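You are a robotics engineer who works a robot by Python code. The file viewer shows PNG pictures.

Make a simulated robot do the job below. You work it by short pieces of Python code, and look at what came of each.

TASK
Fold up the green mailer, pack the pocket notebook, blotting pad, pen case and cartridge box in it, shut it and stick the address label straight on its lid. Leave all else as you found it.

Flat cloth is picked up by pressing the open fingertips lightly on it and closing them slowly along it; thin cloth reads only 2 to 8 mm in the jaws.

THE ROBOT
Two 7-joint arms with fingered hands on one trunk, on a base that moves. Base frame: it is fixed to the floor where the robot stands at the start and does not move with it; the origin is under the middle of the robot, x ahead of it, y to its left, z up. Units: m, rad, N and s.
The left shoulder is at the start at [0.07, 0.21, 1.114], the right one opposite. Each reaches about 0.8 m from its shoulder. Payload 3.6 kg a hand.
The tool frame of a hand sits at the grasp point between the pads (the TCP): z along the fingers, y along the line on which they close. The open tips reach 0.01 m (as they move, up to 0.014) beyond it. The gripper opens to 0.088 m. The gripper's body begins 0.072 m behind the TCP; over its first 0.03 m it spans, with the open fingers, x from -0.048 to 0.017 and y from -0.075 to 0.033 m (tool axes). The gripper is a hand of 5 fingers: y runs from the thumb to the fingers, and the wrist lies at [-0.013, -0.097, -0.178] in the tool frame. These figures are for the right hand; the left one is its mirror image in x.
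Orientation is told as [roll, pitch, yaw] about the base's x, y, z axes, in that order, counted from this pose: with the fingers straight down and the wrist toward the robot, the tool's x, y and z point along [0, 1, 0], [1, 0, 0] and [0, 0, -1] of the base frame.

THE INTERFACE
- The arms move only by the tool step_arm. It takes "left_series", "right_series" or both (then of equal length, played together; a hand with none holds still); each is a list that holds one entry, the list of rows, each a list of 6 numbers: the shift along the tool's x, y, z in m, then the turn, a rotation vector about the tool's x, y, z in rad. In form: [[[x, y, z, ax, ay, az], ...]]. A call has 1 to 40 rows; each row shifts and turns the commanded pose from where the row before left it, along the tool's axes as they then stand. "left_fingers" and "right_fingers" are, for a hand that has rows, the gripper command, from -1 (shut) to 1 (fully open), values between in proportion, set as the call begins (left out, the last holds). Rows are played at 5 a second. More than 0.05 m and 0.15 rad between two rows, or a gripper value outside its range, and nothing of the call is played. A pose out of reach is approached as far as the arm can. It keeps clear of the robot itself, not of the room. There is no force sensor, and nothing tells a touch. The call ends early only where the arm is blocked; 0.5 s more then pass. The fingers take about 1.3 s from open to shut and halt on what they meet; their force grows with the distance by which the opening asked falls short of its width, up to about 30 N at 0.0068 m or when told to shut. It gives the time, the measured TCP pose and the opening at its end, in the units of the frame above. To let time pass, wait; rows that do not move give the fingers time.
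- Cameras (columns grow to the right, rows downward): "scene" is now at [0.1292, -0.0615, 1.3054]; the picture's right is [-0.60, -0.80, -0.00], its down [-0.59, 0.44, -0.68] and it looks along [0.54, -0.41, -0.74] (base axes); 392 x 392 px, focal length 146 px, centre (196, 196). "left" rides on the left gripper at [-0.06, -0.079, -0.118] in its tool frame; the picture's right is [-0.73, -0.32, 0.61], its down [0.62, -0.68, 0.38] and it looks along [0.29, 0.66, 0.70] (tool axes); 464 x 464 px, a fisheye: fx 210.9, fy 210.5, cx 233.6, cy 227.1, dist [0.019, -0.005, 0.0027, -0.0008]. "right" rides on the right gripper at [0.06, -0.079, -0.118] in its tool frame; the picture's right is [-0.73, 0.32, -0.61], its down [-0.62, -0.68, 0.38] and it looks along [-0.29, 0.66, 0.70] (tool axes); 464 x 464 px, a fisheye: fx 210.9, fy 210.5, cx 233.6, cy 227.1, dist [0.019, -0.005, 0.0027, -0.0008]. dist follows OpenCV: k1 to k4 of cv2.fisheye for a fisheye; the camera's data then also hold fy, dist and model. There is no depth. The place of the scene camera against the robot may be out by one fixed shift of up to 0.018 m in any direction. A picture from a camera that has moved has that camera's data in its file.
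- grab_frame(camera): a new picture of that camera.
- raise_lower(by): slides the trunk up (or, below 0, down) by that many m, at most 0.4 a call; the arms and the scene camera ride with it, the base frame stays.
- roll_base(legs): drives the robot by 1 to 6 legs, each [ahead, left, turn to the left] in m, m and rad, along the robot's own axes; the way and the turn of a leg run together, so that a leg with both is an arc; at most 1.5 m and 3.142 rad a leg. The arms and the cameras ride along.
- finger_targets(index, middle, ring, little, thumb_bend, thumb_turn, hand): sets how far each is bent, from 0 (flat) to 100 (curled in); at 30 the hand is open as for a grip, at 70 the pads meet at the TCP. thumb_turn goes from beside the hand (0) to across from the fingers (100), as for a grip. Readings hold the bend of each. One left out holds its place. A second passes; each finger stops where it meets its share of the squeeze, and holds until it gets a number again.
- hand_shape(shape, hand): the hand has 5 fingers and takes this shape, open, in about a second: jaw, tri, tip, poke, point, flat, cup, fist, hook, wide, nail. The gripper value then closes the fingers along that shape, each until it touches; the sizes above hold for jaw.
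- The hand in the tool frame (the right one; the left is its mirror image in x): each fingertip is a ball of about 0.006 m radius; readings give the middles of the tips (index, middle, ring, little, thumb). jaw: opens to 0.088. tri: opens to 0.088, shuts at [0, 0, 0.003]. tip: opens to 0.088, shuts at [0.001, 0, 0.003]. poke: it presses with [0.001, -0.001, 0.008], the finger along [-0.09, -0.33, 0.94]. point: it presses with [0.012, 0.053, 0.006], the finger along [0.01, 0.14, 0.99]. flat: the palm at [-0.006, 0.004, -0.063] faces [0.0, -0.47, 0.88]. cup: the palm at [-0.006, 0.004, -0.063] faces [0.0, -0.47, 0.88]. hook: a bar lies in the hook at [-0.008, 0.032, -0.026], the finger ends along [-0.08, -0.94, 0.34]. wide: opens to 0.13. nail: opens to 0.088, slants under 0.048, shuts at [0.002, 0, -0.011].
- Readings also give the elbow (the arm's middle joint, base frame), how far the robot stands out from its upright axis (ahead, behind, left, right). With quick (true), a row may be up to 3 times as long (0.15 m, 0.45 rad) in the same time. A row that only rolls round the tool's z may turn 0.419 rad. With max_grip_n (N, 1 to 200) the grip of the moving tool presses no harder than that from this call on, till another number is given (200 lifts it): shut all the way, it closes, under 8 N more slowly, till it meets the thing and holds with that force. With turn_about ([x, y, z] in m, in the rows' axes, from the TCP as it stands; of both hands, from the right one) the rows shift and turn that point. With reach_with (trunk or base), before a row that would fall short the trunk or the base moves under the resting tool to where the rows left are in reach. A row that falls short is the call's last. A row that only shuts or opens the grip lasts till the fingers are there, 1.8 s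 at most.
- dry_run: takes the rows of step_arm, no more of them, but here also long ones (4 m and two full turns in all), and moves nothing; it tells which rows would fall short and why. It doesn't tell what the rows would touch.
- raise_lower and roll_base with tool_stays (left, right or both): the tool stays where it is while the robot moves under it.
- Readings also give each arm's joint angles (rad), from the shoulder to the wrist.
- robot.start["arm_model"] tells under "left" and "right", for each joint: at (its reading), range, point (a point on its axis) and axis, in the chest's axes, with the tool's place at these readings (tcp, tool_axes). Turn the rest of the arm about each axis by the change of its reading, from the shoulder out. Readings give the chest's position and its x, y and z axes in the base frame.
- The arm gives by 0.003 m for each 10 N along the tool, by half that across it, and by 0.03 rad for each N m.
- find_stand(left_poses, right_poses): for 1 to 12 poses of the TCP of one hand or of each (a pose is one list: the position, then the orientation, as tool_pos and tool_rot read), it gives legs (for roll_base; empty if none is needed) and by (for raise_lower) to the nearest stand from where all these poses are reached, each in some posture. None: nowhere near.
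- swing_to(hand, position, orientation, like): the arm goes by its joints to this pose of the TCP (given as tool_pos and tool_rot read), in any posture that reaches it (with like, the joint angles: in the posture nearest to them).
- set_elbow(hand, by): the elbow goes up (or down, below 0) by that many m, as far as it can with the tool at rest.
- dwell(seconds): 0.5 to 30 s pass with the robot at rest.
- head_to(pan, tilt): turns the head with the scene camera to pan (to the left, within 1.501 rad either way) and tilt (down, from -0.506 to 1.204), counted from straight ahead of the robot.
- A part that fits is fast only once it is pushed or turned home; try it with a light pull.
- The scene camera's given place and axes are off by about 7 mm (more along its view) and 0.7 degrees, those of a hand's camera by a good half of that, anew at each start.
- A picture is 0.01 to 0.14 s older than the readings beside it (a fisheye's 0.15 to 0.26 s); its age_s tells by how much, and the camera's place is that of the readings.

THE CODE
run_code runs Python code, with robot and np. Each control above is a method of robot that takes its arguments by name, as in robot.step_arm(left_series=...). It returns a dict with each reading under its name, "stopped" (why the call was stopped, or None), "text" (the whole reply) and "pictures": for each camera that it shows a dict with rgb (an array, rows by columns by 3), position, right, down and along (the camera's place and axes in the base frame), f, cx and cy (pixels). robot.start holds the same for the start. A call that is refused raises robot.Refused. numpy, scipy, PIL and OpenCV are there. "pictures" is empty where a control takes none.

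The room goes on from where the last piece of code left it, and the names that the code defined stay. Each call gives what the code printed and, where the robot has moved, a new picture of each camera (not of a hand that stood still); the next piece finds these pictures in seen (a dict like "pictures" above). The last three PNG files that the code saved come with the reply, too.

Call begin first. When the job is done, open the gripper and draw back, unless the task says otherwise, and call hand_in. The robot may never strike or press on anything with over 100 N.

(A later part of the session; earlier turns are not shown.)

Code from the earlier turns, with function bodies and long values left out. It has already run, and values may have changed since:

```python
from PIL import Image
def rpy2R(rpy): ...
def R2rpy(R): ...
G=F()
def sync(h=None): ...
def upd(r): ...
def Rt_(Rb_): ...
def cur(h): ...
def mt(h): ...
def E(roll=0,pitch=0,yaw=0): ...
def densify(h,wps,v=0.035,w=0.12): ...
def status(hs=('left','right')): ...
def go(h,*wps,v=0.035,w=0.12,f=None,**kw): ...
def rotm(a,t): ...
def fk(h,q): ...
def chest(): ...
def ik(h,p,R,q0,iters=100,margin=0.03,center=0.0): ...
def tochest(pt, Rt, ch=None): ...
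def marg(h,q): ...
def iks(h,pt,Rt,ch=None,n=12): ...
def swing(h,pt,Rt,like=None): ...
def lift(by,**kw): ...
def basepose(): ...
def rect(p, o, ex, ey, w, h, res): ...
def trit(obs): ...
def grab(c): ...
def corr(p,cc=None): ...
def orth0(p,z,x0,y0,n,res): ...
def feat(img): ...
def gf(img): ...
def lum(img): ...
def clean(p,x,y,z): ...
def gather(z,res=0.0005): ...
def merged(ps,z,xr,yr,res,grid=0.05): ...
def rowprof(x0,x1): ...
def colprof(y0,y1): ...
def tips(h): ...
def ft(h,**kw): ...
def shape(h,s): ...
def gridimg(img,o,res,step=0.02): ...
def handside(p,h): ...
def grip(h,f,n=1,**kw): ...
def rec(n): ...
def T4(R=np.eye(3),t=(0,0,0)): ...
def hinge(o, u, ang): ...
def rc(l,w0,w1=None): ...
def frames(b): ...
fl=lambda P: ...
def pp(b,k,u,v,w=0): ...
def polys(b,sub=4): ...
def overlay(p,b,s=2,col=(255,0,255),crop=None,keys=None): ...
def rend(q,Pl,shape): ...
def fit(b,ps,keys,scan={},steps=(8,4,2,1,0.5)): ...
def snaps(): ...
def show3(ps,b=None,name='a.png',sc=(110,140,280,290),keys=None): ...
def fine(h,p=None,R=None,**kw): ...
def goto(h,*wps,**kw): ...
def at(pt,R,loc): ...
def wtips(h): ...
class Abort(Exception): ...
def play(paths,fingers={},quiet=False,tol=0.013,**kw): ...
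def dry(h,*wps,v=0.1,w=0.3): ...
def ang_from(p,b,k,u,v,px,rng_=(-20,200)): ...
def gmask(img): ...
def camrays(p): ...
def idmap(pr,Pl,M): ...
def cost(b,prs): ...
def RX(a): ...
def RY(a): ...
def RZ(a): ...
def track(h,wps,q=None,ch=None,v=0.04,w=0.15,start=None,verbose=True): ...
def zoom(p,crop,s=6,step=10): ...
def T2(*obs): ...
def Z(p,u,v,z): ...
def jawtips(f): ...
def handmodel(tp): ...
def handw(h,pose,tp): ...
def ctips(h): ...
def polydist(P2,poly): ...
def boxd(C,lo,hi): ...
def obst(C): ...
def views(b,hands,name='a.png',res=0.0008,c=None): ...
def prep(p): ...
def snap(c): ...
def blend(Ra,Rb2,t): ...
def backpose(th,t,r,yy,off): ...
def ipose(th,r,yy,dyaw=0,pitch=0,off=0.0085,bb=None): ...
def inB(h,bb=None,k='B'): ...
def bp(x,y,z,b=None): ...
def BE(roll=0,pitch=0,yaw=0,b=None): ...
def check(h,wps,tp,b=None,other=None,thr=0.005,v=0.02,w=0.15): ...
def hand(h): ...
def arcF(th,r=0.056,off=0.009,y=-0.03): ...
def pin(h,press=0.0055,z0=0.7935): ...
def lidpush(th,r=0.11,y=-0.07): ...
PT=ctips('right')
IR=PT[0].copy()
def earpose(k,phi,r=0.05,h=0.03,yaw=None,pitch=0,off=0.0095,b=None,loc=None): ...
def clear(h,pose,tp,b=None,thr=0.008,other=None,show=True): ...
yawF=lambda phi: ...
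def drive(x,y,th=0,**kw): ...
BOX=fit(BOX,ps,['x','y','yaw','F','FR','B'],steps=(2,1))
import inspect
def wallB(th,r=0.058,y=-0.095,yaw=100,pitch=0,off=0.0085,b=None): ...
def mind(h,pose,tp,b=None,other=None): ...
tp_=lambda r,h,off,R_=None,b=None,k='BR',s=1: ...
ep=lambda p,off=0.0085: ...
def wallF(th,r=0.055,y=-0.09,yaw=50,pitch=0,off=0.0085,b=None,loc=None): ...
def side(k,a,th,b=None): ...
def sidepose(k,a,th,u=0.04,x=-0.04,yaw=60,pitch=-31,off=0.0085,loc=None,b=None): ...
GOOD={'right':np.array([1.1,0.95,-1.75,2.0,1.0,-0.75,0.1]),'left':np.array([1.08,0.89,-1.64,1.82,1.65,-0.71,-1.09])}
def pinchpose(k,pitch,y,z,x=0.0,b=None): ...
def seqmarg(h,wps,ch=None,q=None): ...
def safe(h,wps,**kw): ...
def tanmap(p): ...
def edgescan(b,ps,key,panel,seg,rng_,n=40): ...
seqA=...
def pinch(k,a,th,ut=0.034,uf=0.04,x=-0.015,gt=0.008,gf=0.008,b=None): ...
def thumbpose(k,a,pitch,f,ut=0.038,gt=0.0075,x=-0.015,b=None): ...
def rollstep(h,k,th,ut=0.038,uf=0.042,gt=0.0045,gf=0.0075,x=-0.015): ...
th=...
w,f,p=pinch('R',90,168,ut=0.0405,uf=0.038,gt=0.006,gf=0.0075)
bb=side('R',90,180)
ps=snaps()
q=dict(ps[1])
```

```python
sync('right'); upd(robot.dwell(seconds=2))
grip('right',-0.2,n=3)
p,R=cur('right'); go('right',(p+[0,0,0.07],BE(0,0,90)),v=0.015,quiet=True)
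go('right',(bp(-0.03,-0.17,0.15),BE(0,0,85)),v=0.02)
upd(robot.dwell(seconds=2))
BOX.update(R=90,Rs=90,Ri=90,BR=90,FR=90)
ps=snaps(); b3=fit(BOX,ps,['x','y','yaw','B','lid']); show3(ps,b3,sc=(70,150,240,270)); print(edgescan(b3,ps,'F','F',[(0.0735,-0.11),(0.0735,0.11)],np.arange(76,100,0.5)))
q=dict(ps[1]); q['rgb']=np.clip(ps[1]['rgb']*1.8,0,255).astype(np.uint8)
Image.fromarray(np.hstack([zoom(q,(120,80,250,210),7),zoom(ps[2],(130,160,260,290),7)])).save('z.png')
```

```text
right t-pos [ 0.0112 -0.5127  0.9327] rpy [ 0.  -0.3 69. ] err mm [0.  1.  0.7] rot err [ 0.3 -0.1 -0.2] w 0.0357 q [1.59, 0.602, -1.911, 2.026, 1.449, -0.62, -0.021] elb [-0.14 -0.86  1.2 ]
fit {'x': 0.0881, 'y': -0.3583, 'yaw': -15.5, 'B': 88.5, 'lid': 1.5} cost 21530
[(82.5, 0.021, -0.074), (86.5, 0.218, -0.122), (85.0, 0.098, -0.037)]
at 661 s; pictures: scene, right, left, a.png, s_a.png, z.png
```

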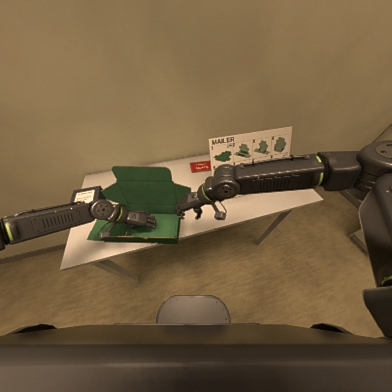

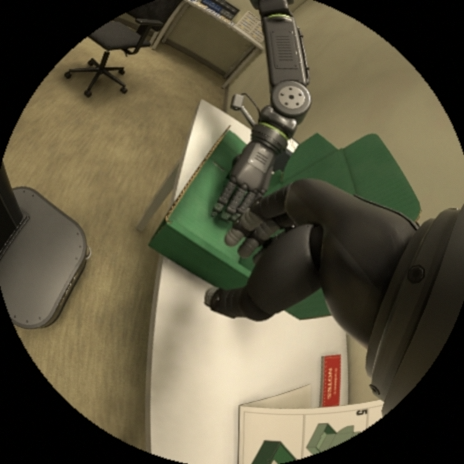

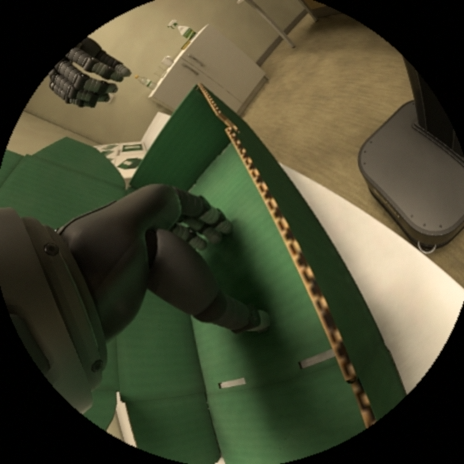

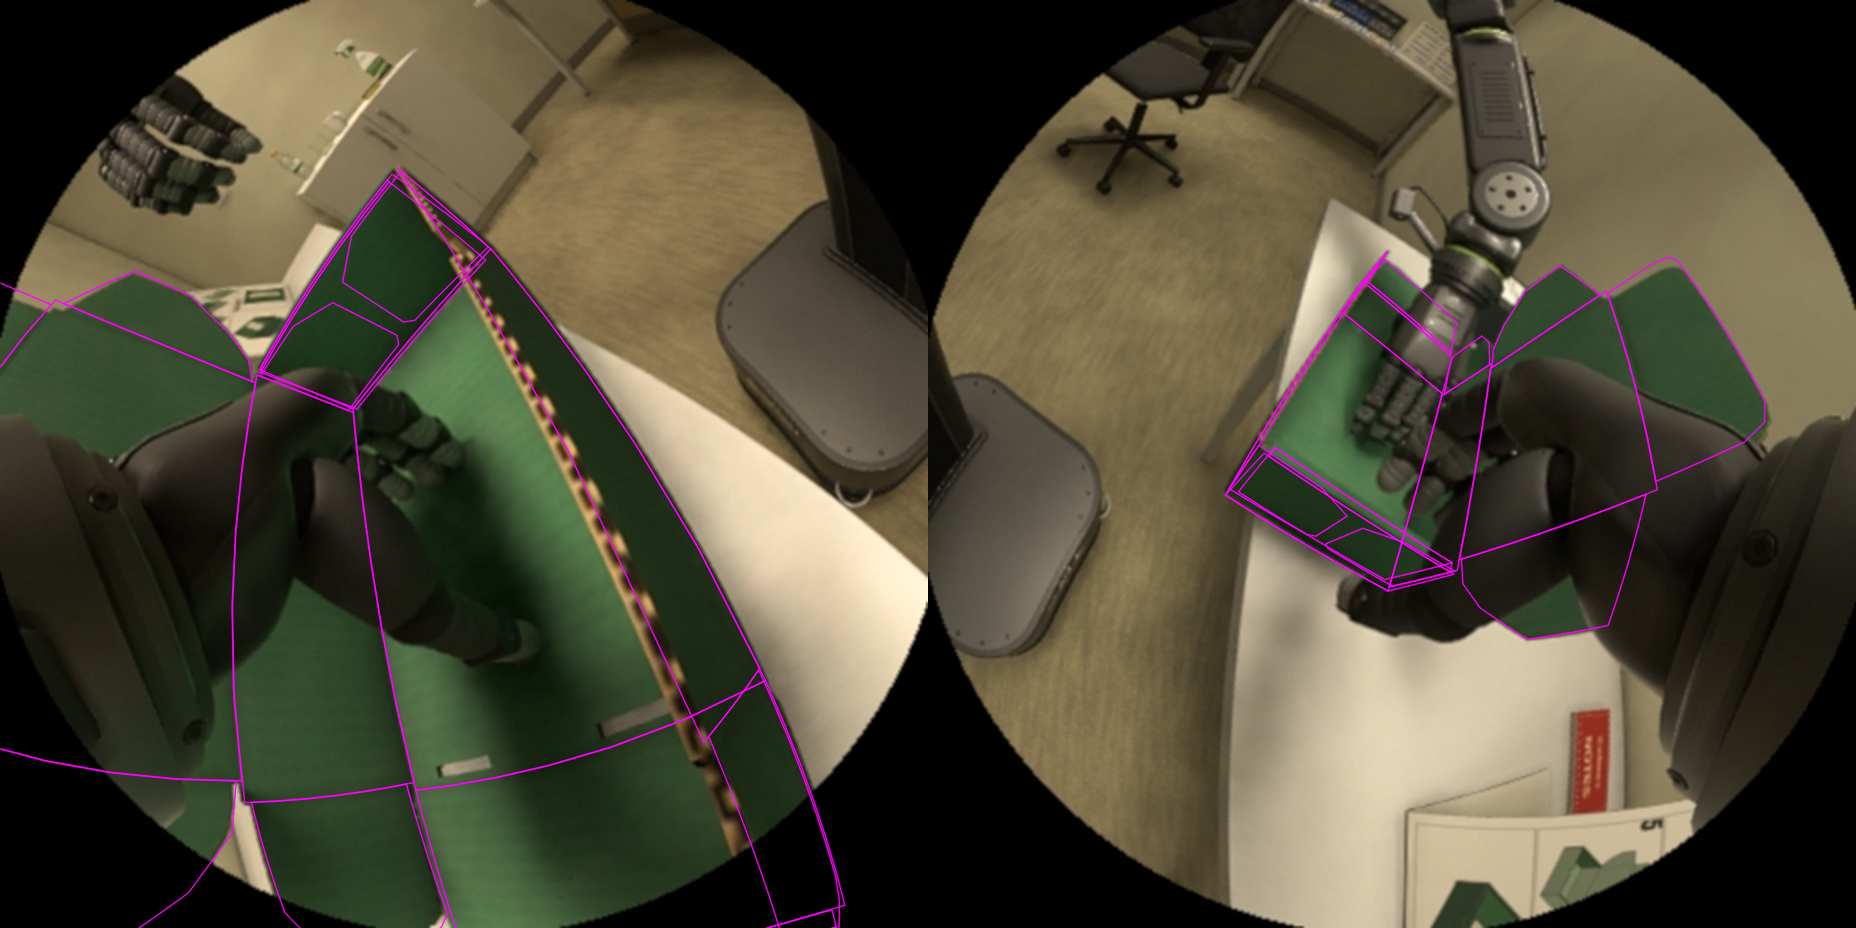

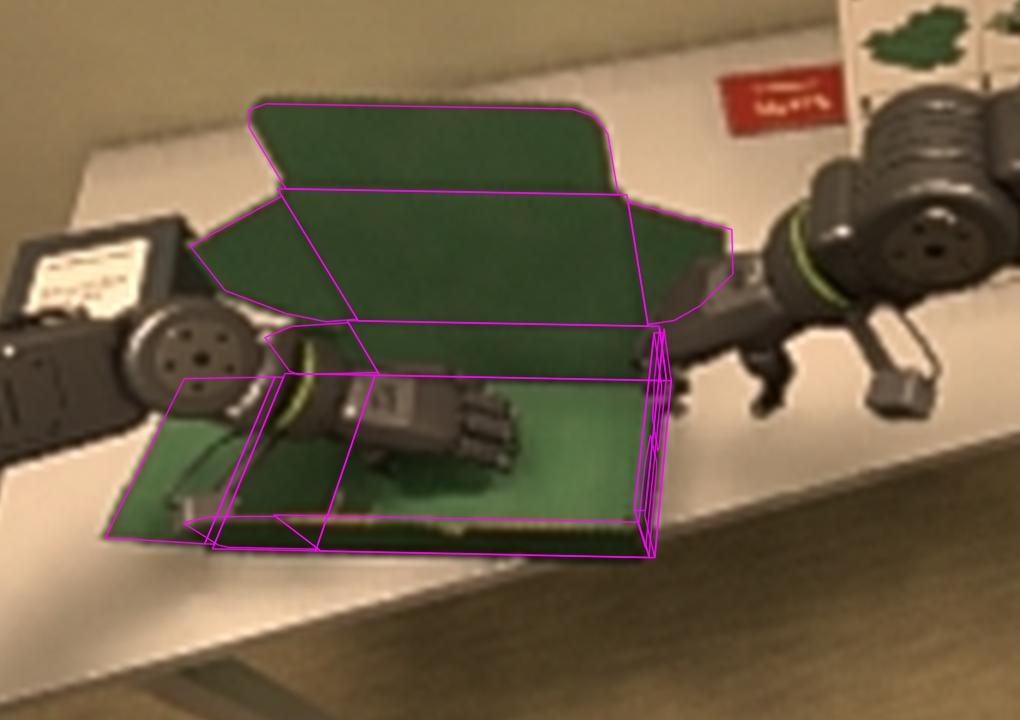

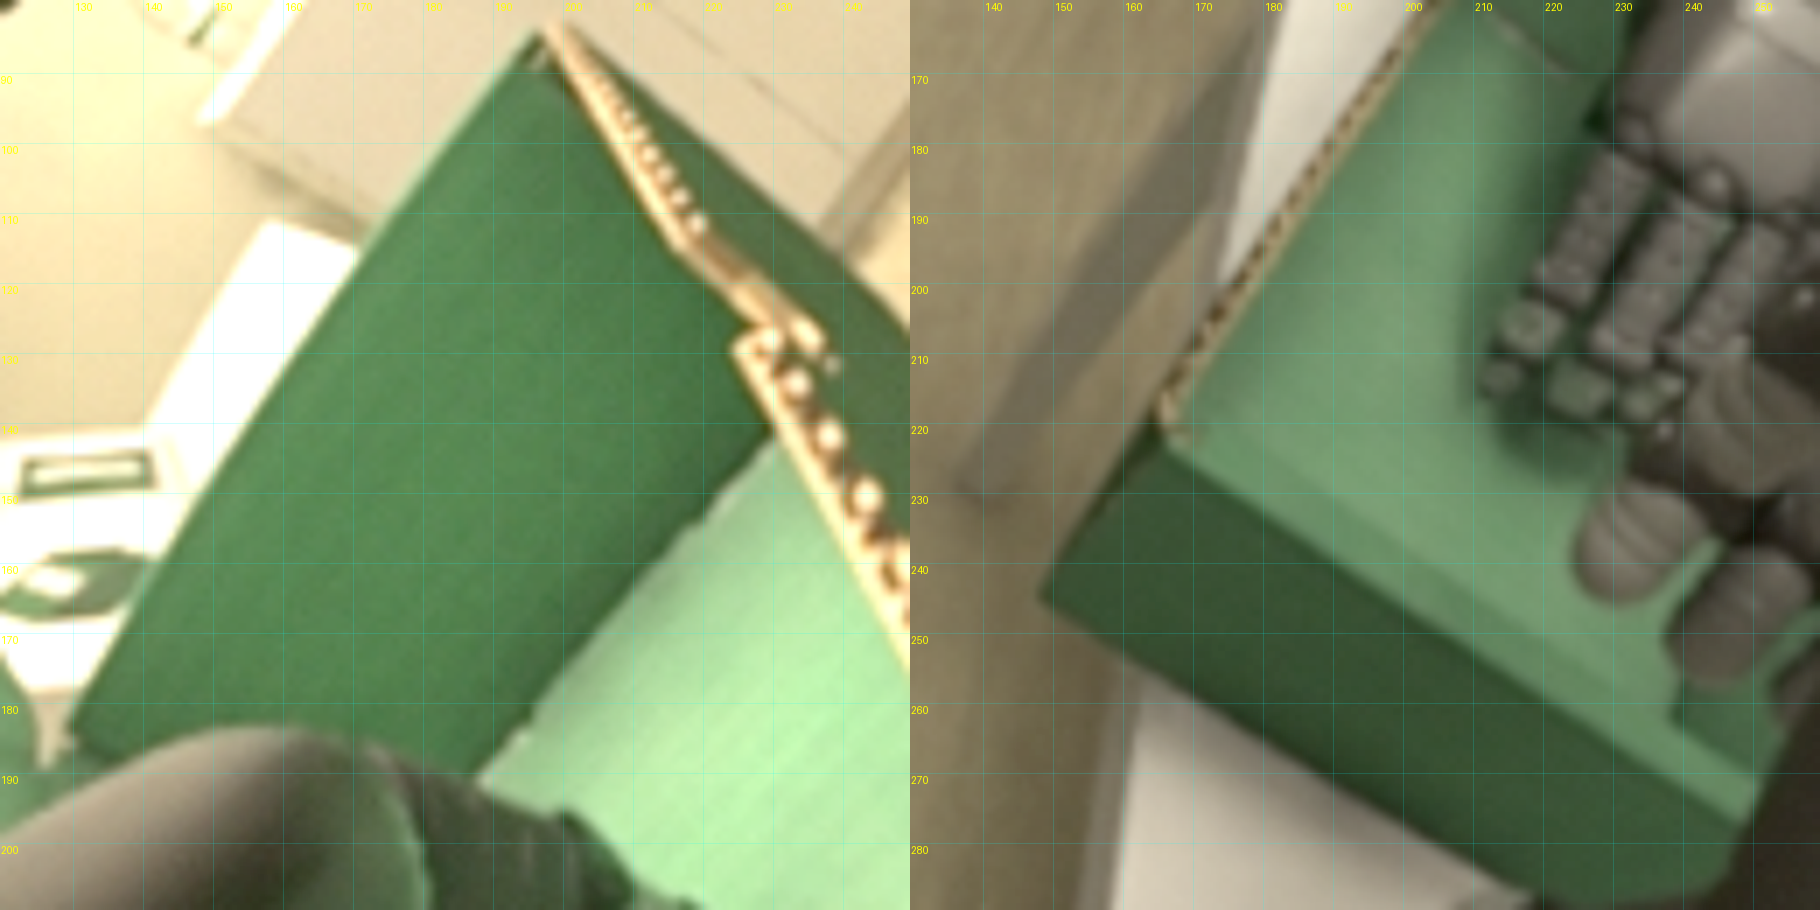

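```python
BOX.update(x=0.0875,y=-0.358,yaw=-15.6,B=88.5,lid=0.5,F=86.5)
TB={**BOX,'x':0.080,'y':-0.41,'yaw':16}
def holdpose(k,b=None,z=0.04,x=-0.012):
    s=1 if k=='R' else -1
    return (bp(x,-s*0.1162,z,b),BE(0,0,s*90,b))
mid={**BOX,'x':0.088,'y':-0.385,'yaw':0}
h0=holdpose('R'); wps=[(h0[0]+[0,0,0.07],h0[1]),h0,holdpose('R',mid),holdpose('R',TB)]
track('right',wps)
clear('right',wps[-1],jawtips(-0.8),TB,thr=0.03)
# stance for the left side
IL=IR*[-1,1,1]
def earL(k,phi,r,h,yaw,pitch,b=None,off=0.0085): return earpose(k,phi,r=r,h=h,yaw=yaw,pitch=pitch,off=off,b=b,loc=IL)
wFL=[earL('FL',0,0.045,0.025,-55,5,TB,0.025),earL('FL',60,0.045,0.025,-70,5,TB),earL('FL',116,0.045,0.025,-100,5,TB)]
wBL=[earL('BL',0,0.048,0.02,-105,10,TB,0.02),earL('BL',60,0.045,0.02,-100,8,TB),earL('BL',116,0.045,0.024,-72,5,TB)]
wAL=[sidepose('L',a,th,pitch=p,yaw=y,x=x,b=TB) for a,th,p,y,x in seqA]
RP=(bp(-0.006,-0.036,0.0105,TB),BE(-8,-1.5,84,TB))
for w in wBL: print({k:v for k,v in mind('left',w,PT,TB).items() if v<40 and k in('disp','label','table','DL')})
GOOD['left']=np.array([1.1,0.95,-1.75,2.0,1.0,-0.75,0.1]); GOOD['right']=np.array([1.08,0.89,-1.64,1.82,1.4,-0.71,-0.5])
for cx,cy in ((-0.431,0.185),(-0.45,0.15),(-0.47,0.185)):
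    c=bp(cx,cy,0,TB); ch=(c[0],c[1],1.2,0.26); print(np.round(ch,3),'FL',seqmarg('left',wFL,ch),'BL',seqmarg('left',wBL,ch),'A',seqmarg('left',wAL[::2],ch),'pin',seqmarg('right',[RP,holdpose('R',TB)],ch))
```

```text
0 ok [ 1.42  0.41 -1.82  1.76  1.53 -0.66 -0.25] margin 0.75
1 ok [ 1.23  0.38 -1.79  1.63  1.44 -0.63 -0.35] margin 0.77
2 ok [ 1.18  0.35 -1.65  1.37  1.81 -0.87 -1.02] margin 0.54
3 ok [ 1.16  0.24 -1.56  1.05  1.93 -1.17 -1.47] margin 0.25
base: index_tip 29, middle_tip 29 | FR: index_tip 2, thumb_tip 2, middle_tip 3, index 6 | BR: little_tip 2, ring_tip 2, middle_tip 5, little 5 | R: thumb_tip -2, thumb 4, middle_tip 6, index_tip 6 | Rs: little 8, thumb 11, little_tip 14, index 14 | Ri: middle_tip -1, index_tip -1, little_tip -1, ring_tip -1
{'table': 15, 'label': 31}
{'table': 16, 'DL': 39}
{'table': 20, 'DL': 23}
[-0.385 -0.351  1.2    0.26 ] FL [0.23, 0.5, 0.55] BL [0.31, 0.44, 0.62] A [0.92, 0.54, 0.35, 0.44, 0.52, 0.35] pin [0.75, 0.39]
[-0.394 -0.39   1.2    0.26 ] FL [0.24, 0.54, 0.52] BL [0.26, 0.41, 0.65] A [0.94, 0.61, 0.3, 0.48, 0.61, 0.38] pin [0.77, 0.41]
[-0.423 -0.362  1.2    0.26 ] FL [0.33, 0.63, 0.5] BL [0.19, 0.38, 0.63] A [1.01, 0.64, 0.48, 0.59, 0.56, 0.36] pin [0.7, 0.32]
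at 661 s; pictures: none, as the robot has not moved
```

```python
go('right',wps[0],v=0.02,f=-0.3,quiet=True); goto('right',h0,v=0.012)
grip('right',-1,n=4,max_grip_n=20); status(['right'])
p,R=cur('left'); wl=[(p+[0,0,0.03],R),(bp(-0.03,0.10,0.13),BE(0,0,-75)),(np.array([-0.03,-0.14,0.95]),E(0,0,-60))]
check('left',wl,ctips('left'),BOX,thr=0.012); safe('left',wl); go('left',*wl,v=0.02)
sync('right'); p0,R0=cur('right'); M0=frames(BOX)['base']; rel=np.linalg.inv(M0)@T4(R0,p0)
def carry(b): M=frames(b)['base']@rel; return (M[:3,3]+[0,0,0.0005],M[:3,:3])
go('right',carry(mid),carry(TB),v=0.008,w=0.03)
G.focus=np.array([0.08,-0.38,0.83])
ps=snaps(); b3=fit(TB,ps,['x','y','yaw','B','lid']); show3(ps,b3,sc=(70,140,260,280))
```

```text
right t-pos [ 0.0446 -0.4684  0.822 ] rpy [ 0.1 -0.5 74.2] err mm [-0.1 -1.7 -0. ] rot err [ 0.5 -0.  -0.2] w 0.0313 q [1.344, 0.358, -1.939, 1.644, 1.504, -0.511, -0.304] elb [-0.11 -0.79  1.12]
right t-pos [ 0.0444 -0.4668  0.8213] rpy [ 0.2 -0.4 74.5] err mm [-0.3 -0.1 -0.7] rot err [0.4 0.1 0.1] w 0.0048 q [1.342, 0.356, -1.937, 1.642, 1.511, -0.515, -0.316] elb [-0.11 -0.79  1.13]
left check: table@0: thumb_tip 11 | base@0: thumb_tip 8, index_tip 9, middle_tip 11
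left margins [0.68, 0.53, 0.12]
left t-pos [-0.031  -0.1386  0.9478] rpy [  0.2  -0.3 -60.4] err mm [-1.   1.4 -2.2] rot err [-0.2 -0.3 -0.4] w 0.0717 q [1.183, 2.11, -1.628, 2.388, 1.923, -0.632, -0.831] elb [-0.31  0.07  1.25]
["right joints allow a turn about the tool's z of: [0.698, -0.524]"]
right t-pos [ 0.0999 -0.5274  0.8225] rpy [  0.6  -0.2 105.8] err mm [-1.1 -2.3  0.6] rot err [ 0.5  0.5 74.2] w 0.005 q [1.239, 0.25, -1.686, 1.089, 2.054, -1.105, -1.478] elb [-0.1  -0.76  1.1 ]
Traceback (most recent call last):
  File "code114", line 7, in <module>
    go('right',carry(mid),carry(TB),v=0.008,w=0.03)
    ~~^^^^^^^^^^^^^^^^^^^^^^^^^^^^^^^^^^^^^^^^^^^^^
  File "code4", line 59, in go
    return play({h:densify(h,wps,v,w)},{} if f is None else {h:f},**kw)
  File "code23", line 20, in play
    raise Abort('move did not arrive')
Abort: move did not arrive
at 677 s; pictures: scene, right, left
```

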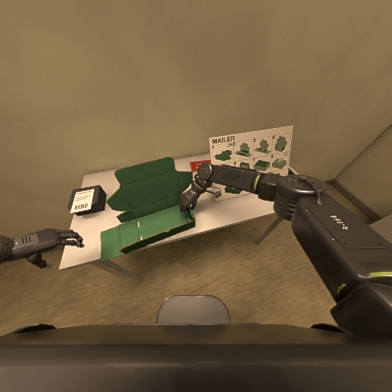

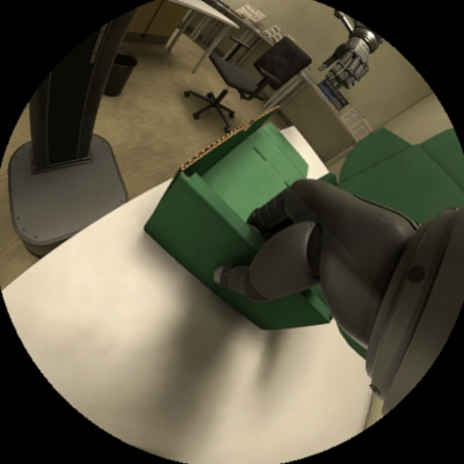

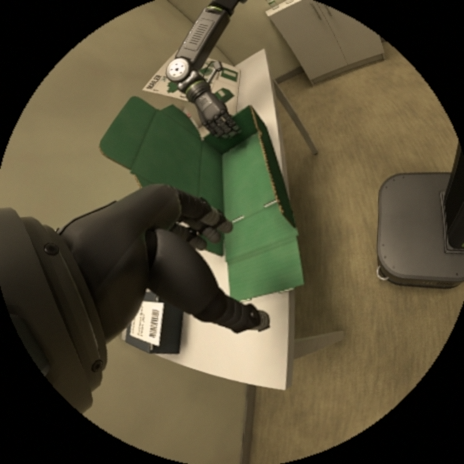

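```python
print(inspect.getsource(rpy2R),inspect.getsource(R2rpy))
R0=np.array([[0,1,0],[1,0,0],[0,0,-1.]])
upd(robot.dwell(seconds=0.5)); sync(); status()
# names of globals that my helpers depend on
import types
used=set()
for k_,v_ in list(globals().items()):
    if isinstance(v_,types.FunctionType): used|={n for n in v_.__code__.co_names if n in globals() and not isinstance(globals()[n],(types.FunctionType,types.ModuleType))}
print(sorted(used))
G.focus=np.array([0.08,-0.38,0.83])
ps=snaps(); b3=fit(TB,ps,['x','y','yaw','B','lid']); show3(ps,b3,sc=(70,140,260,280))
```

```text
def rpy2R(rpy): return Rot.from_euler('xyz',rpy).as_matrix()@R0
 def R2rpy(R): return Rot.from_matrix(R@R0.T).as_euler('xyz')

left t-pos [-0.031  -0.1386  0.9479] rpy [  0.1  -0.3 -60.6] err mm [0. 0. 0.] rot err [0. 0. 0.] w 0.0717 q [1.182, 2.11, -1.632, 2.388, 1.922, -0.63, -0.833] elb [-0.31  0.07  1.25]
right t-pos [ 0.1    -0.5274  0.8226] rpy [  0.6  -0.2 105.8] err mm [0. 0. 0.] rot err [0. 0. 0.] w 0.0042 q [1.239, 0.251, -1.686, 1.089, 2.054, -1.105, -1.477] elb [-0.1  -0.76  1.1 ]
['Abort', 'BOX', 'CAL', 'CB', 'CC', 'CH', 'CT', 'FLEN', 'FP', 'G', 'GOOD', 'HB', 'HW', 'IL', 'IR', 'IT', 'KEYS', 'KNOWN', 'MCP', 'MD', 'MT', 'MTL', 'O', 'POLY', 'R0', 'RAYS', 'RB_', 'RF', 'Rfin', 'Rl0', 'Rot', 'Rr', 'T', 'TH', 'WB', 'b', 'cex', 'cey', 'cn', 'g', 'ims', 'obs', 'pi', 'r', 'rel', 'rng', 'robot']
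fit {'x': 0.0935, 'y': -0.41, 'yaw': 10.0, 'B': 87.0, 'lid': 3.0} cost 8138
at 677 s; pictures: scene, a.png, s_a.png
```

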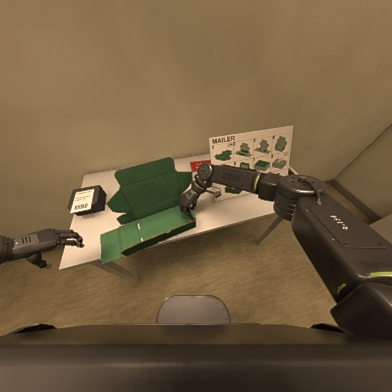

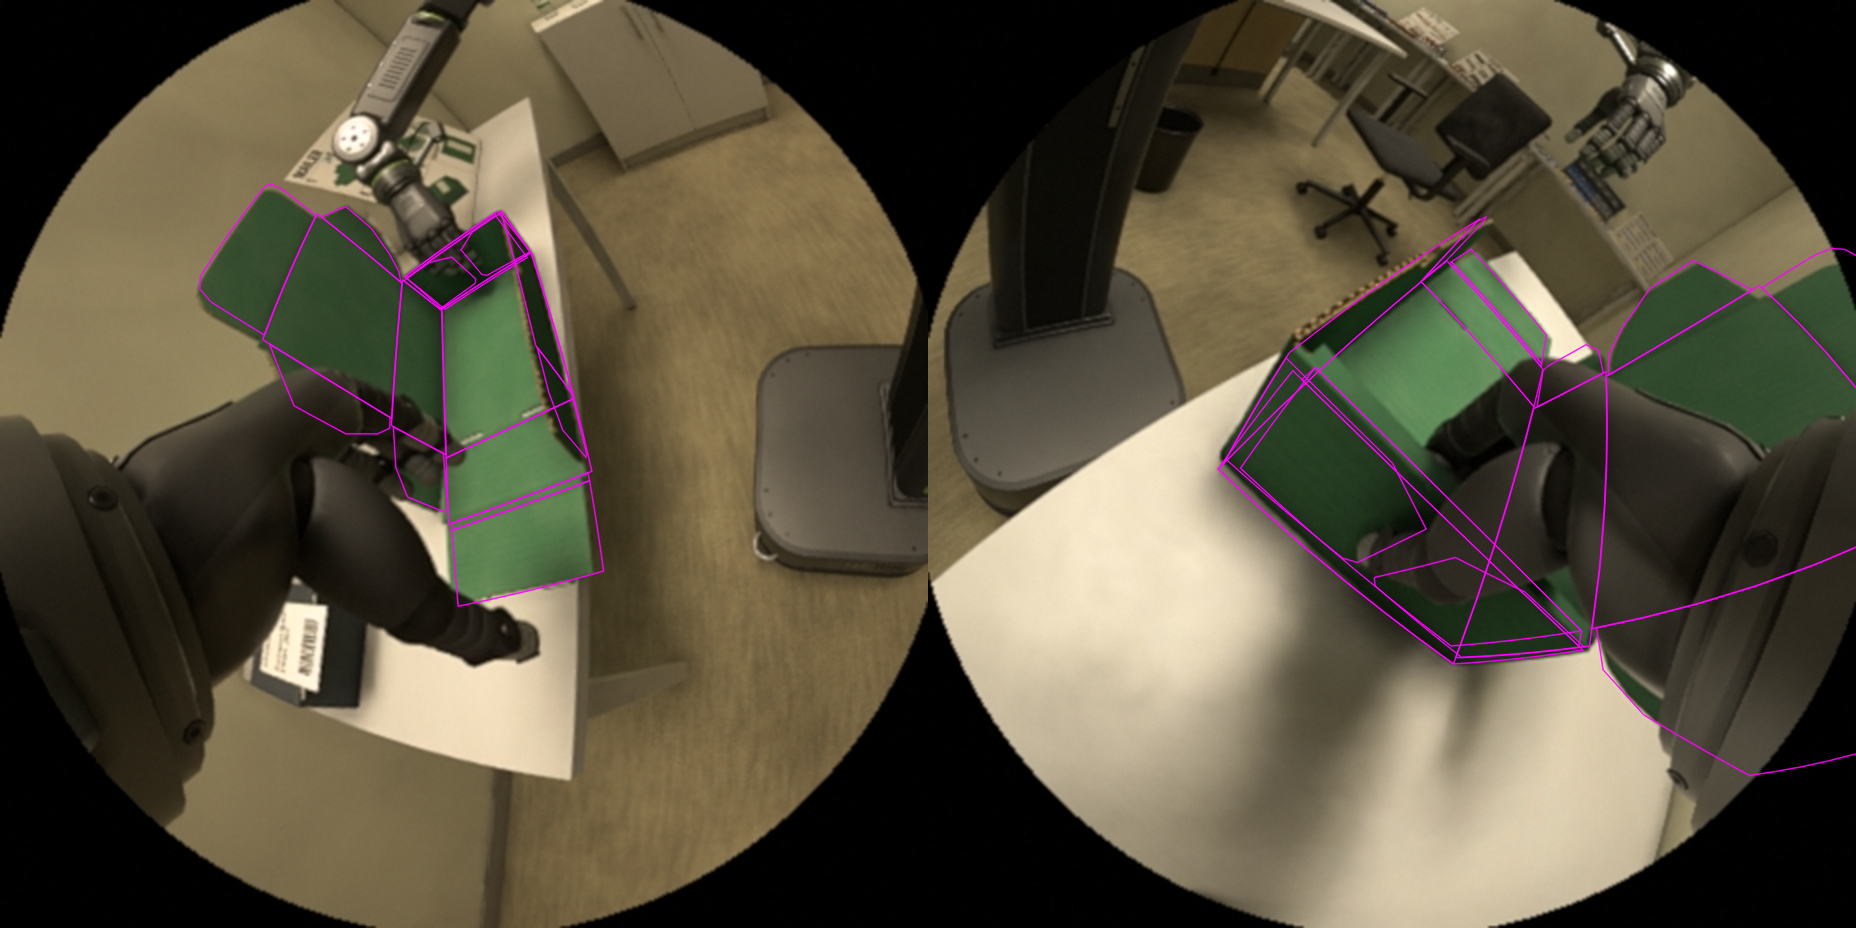

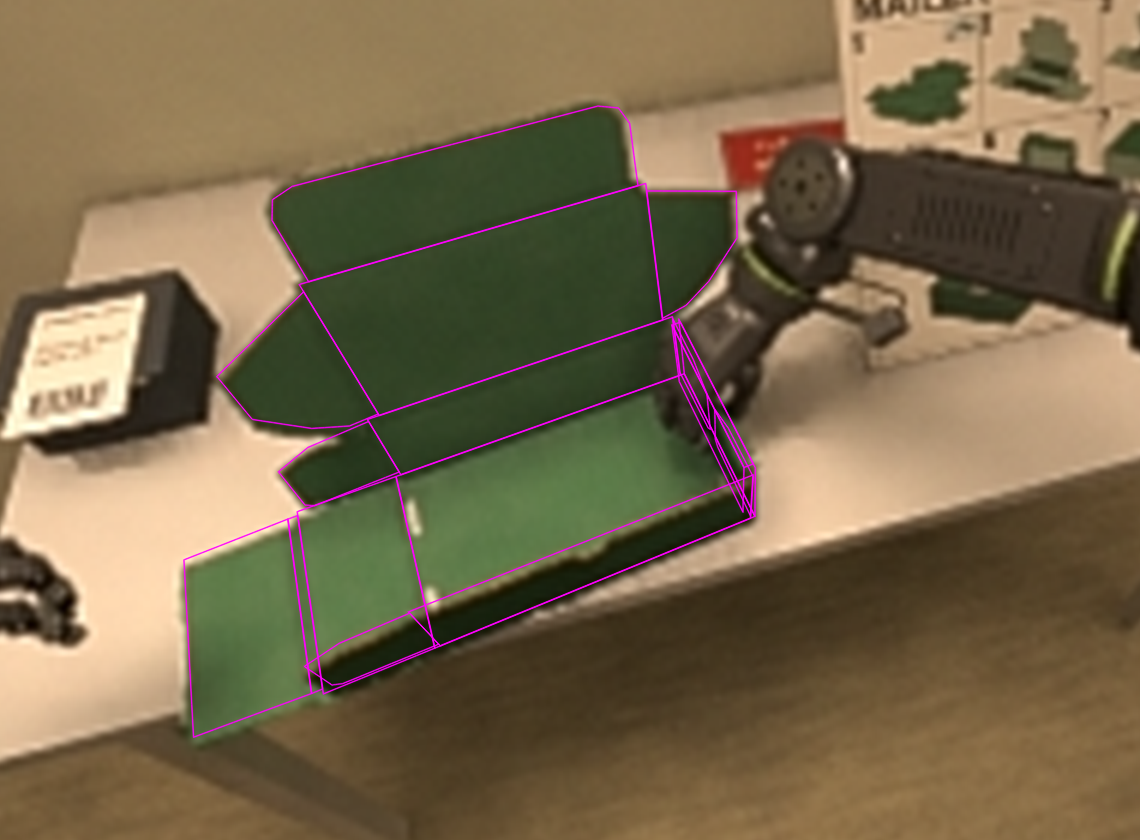

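```python
drive(-0.41,-0.365,0.26,tool_stays='both'); status()
ps=snaps(); b3=fit({**b3,'DL':15},ps,['x','y','yaw','roll','B','L','DL']); show3(ps,b3,sc=(130,140,320,280))
```

```text
base [-0.4119 -0.3649  0.26  ] chest [-0.4112 -0.3647  1.2022] []
left t-pos [-0.0315 -0.1405  0.9483] rpy [ -0.1   0.3 -60.3] err mm [0. 0. 0.] rot err [0. 0. 0.] w 0.0717 q [1.248, 1.025, -1.442, 2.094, 1.538, -0.904, -0.314] elb [-0.29  0.14  1.15]
right t-pos [ 0.0983 -0.5291  0.8229] rpy [  0.3  -0.2 105.7] err mm [0. 0. 0.] rot err [0. 0. 0.] w 0.0046 q [1.133, 1.101, -1.613, 1.496, 2.126, -0.972, -1.527] elb [-0.08 -0.77  1.13]
fit {'x': 0.0947, 'y': -0.4112, 'yaw': 8.2, 'roll': -0.75, 'B': 86.5, 'L': 1.0, 'DL': 25.5} cost 6155
at 684 s; pictures: scene, a.png, s_a.png
```

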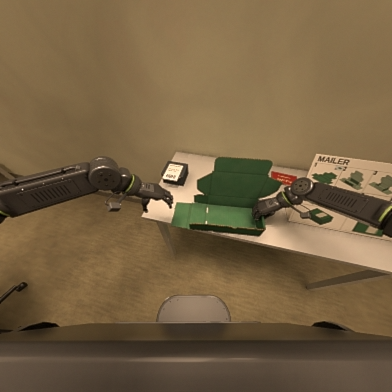

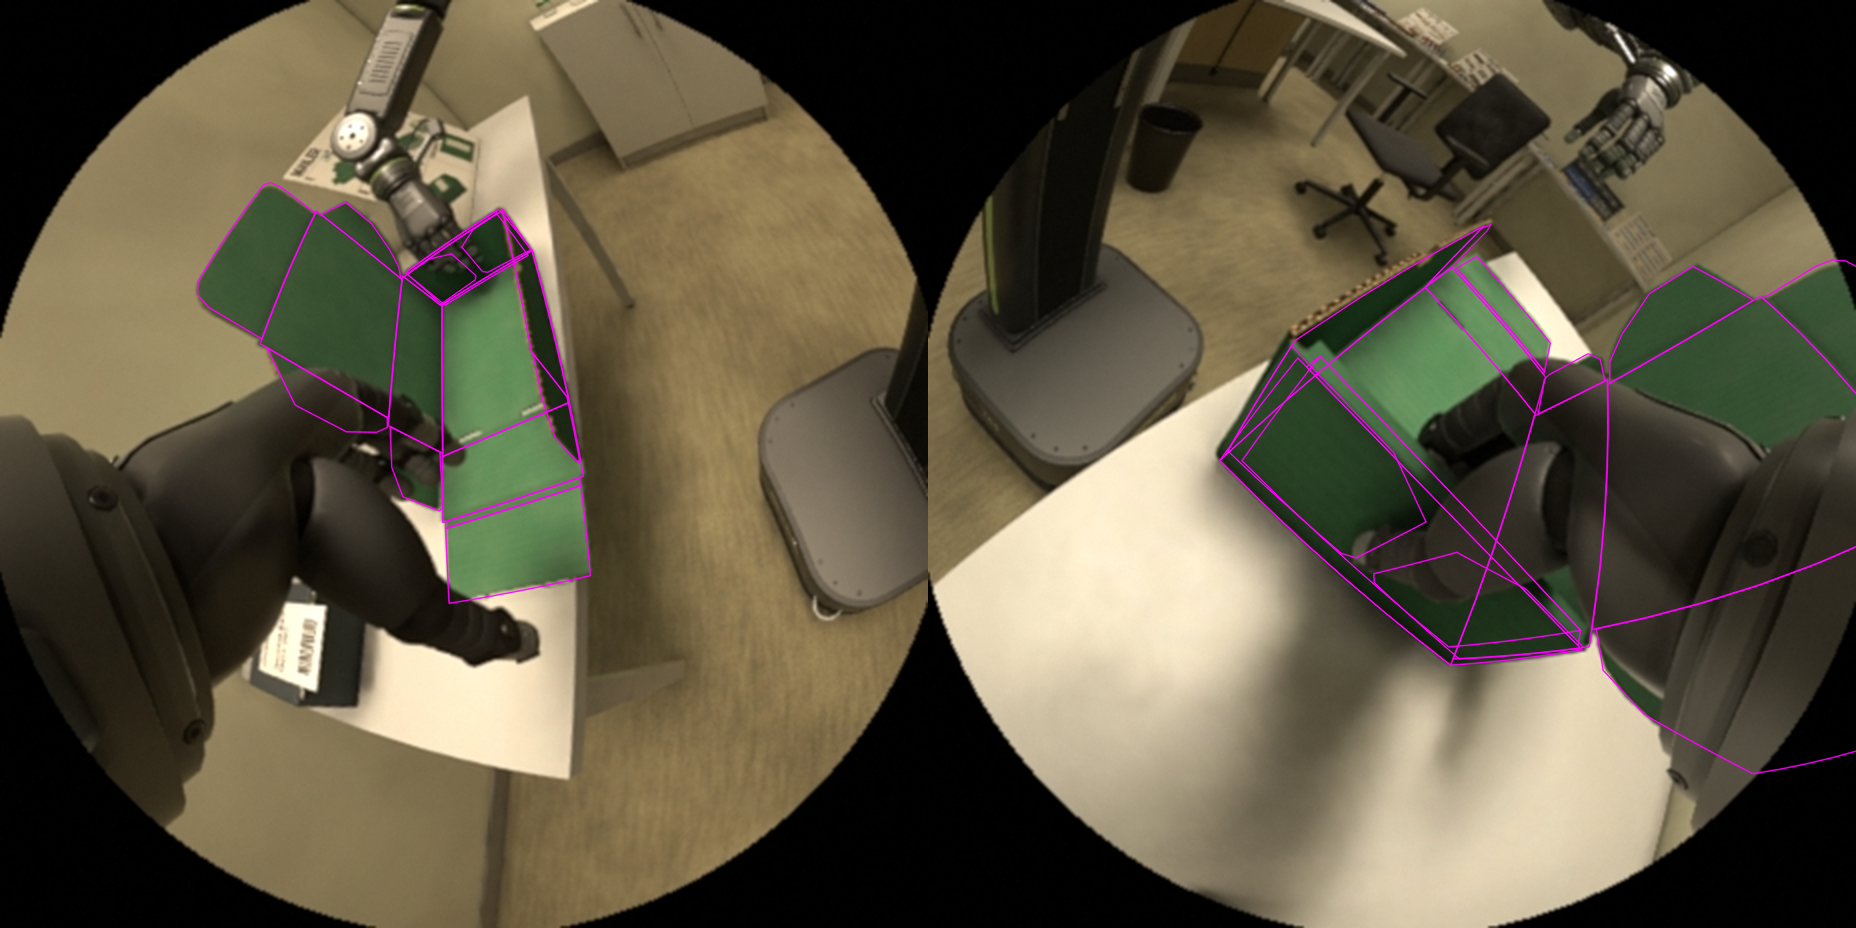

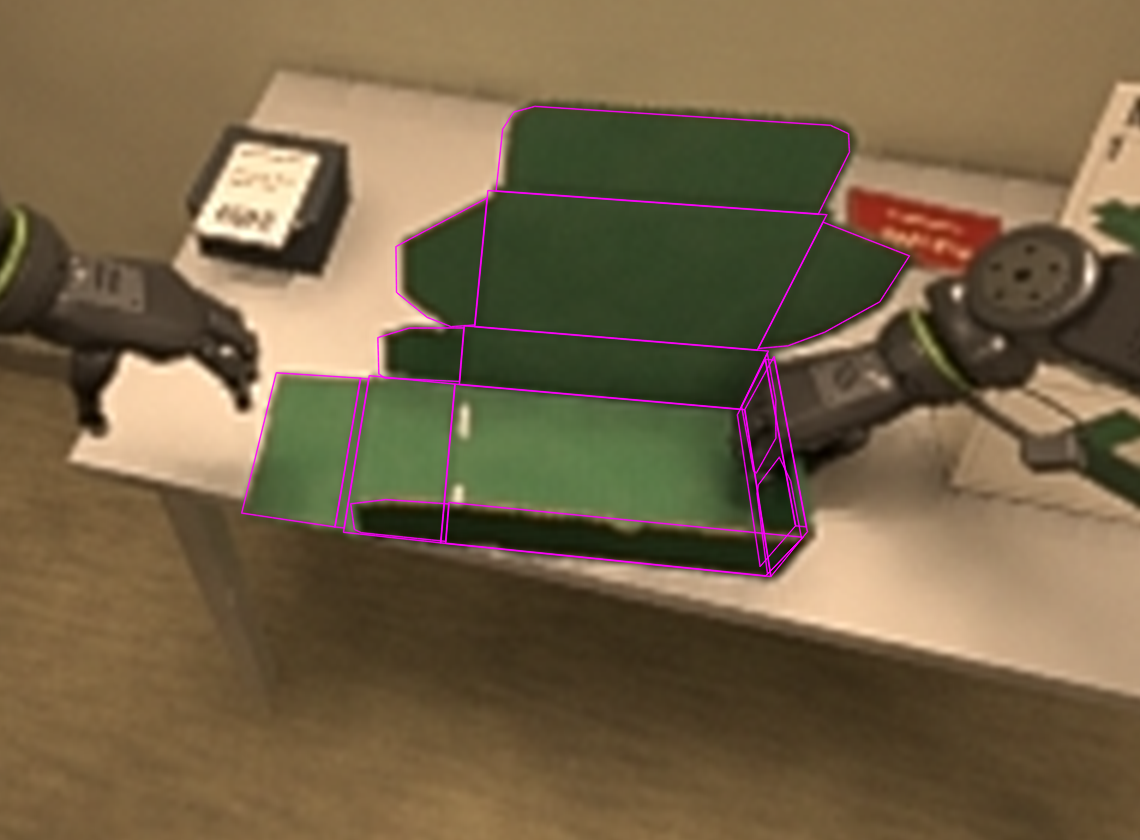

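```python
sync('right'); p,R=cur('right')
w=(p+[-0.008,0,0],RZ(9)@R); safe('right',[w]); go('right',w,v=0.004,w=0.02)
grip('right',-0.3,n=3); p,R=cur('right')
go('right',(p+[0,0,0.065],RZ(-8)@R),v=0.012)
ps=snaps(); b3=fit({**b3,'roll':0,'yaw':15,'x':0.075,'L':0},ps,['x','y','yaw','B','lid','DL','BL','FL']); show3(ps,b3,sc=(130,140,320,280))
print(edgescan(b3,ps,'F','F',[(0.0735,-0.11),(0.0735,0.11)],np.arange(76,100,0.5)))
```

```text
right margins [0.32]
right t-pos [ 0.091  -0.5288  0.8224] rpy [  0.2  -0.5 114.4] err mm [ 0.7  0.2 -0.5] rot err [ 0.3 -0.1 -0.3] w 0.0051 q [1.129, 1.077, -1.6, 1.475, 2.121, -1.068, -1.641] elb [-0.08 -0.76  1.13]
right t-pos [ 0.0915 -0.5286  0.8902] rpy [  0.2  -0.2 106.9] err mm [1.2 0.5 2.3] rot err [ 0.  -0.2  0.2] w 0.0315 q [1.218, 1.196, -1.546, 1.653, 2.084, -1.077, -1.396] elb [-0.1  -0.78  1.16]
fit {'x': 0.0765, 'y': -0.4124, 'yaw': 13.65, 'B': 86.5, 'lid': 3.0, 'DL': 27.5, 'BL': 5.0, 'FL': 0.0} cost 5980
[(82.0, 0.009, -0.084), (76.0, 0.093, -0.073), (84.0, 0.17, -0.163)]
at 690 s; pictures: scene, right, a.png, s_a.png
```

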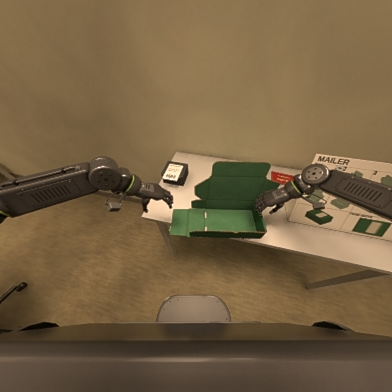

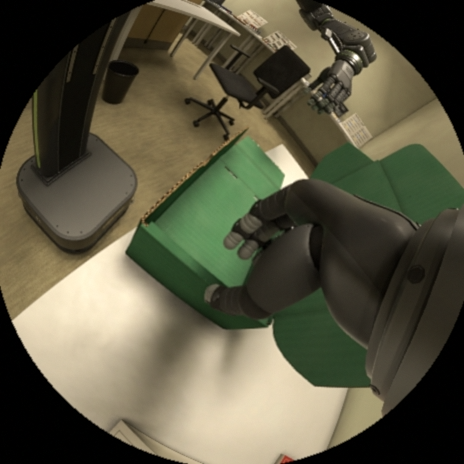

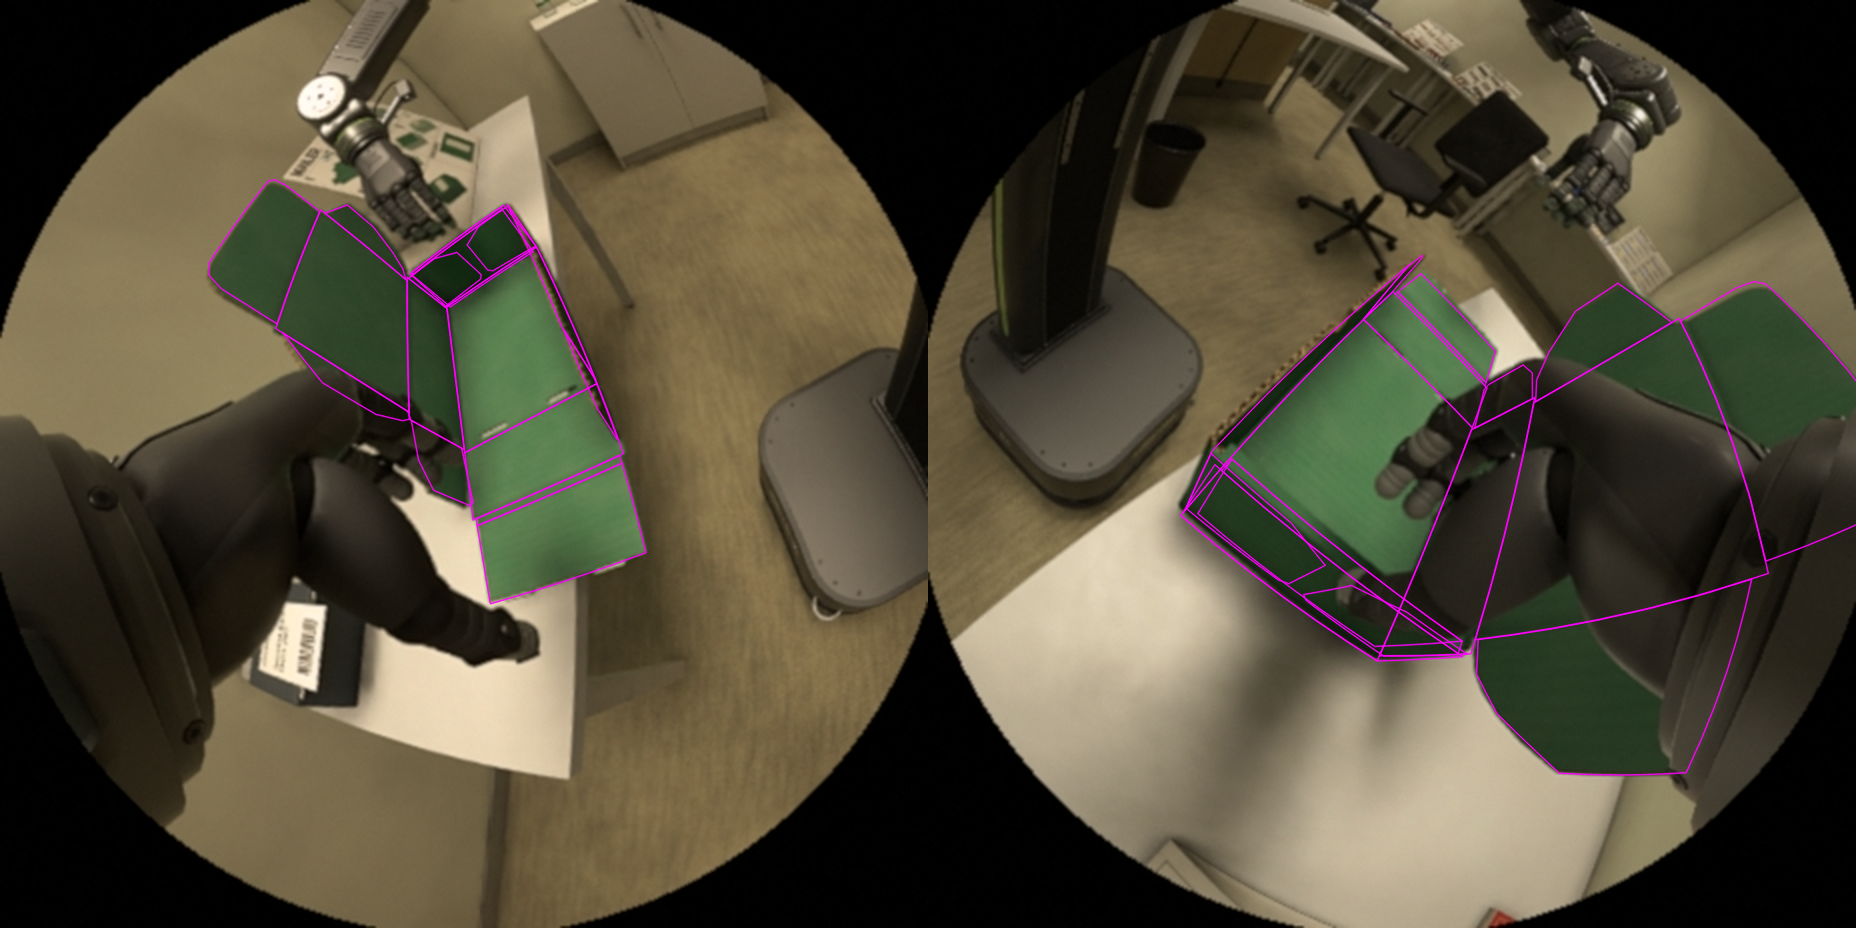

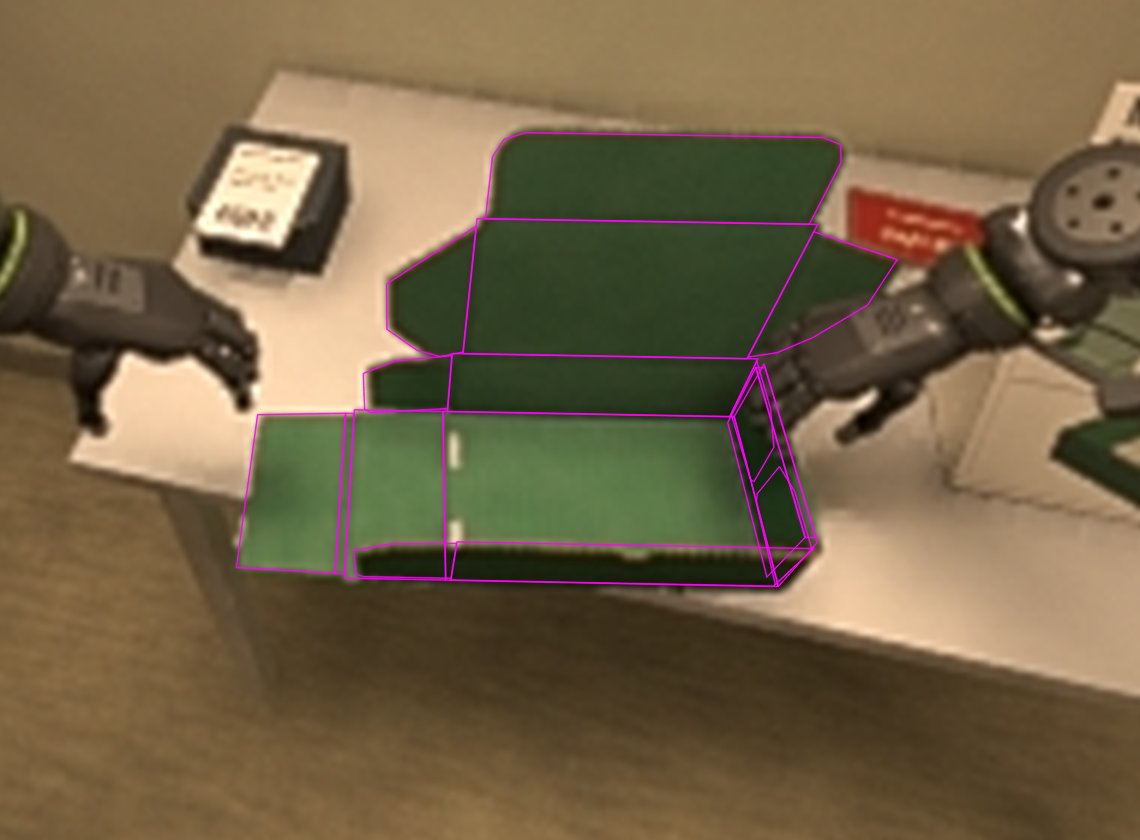

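```python
BOX.update(b3); BOX['F']=85
RP=(bp(-0.006,-0.03,0.0105),BE(-8,-1.5,84))
wr=[(bp(-0.01,-0.04,0.115),BE(-8,-1.5,84)),(RP[0]+[0,0,0.014],RP[1])]
check('right',wr,jawtips(0.6),BOX,thr=0.012); safe('right',wr)
go('right',wr[0],v=0.02,f=0.6,quiet=True); goto('right',wr[1],v=0.015); pin('right',press=0.007)
shape('left','point'); ft('left',index=0); upd(robot.dwell(seconds=1)); print(tips('left'))
def dlpose(DL,lid,off=0.0085,u=0.04,v=0.047,yaw=-50,pitch=0):
    return at(pp({**BOX,'DL':DL,'lid':lid},'DL',u,-v,off),BE(0,pitch,yaw),IL)
wl=[dlpose(27,3,0.035),dlpose(27,3),dlpose(5,-4),dlpose(-18,-12)]
check('left',wl[:2],PT,BOX,thr=0.015,other=hand('right')); safe('left',wl); clear('left',wl[-1],PT,{**BOX,'DL':-18,'lid':-12},thr=0.015)
```

```text
right check: clear
right margins [0.6, 0.78]
right t-pos [ 0.0782 -0.4429  0.8083] rpy [-8.3 -1.4 97.9] err mm [0.4 0.1 1.8] rot err [-0.1 -0.3  0.2] w 0.0698 q [1.11, 1.054, -1.688, 1.751, 1.794, -0.559, -1.11] elb [-0.08 -0.76  1.12]
right pin: cmd 0.7865 meas [ 0.0793 -0.4429  0.7921] tips z [0.7884 0.7914 0.7965 0.8099 0.7893]
[[-0.0097  0.0809 -0.0202]
 [ 0.008  -0.0062 -0.0481]
 [ 0.0214 -0.0077 -0.0508]
 [ 0.0312 -0.0092 -0.0547]
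 [-0.0158  0.0263 -0.0211]]
left check: DL@7: index_tip 0, index 0
left margins [0.48, 0.53, 0.55, 0.58]
DL: index_tip 0, index 5
at 700 s; pictures: scene, right, left
```

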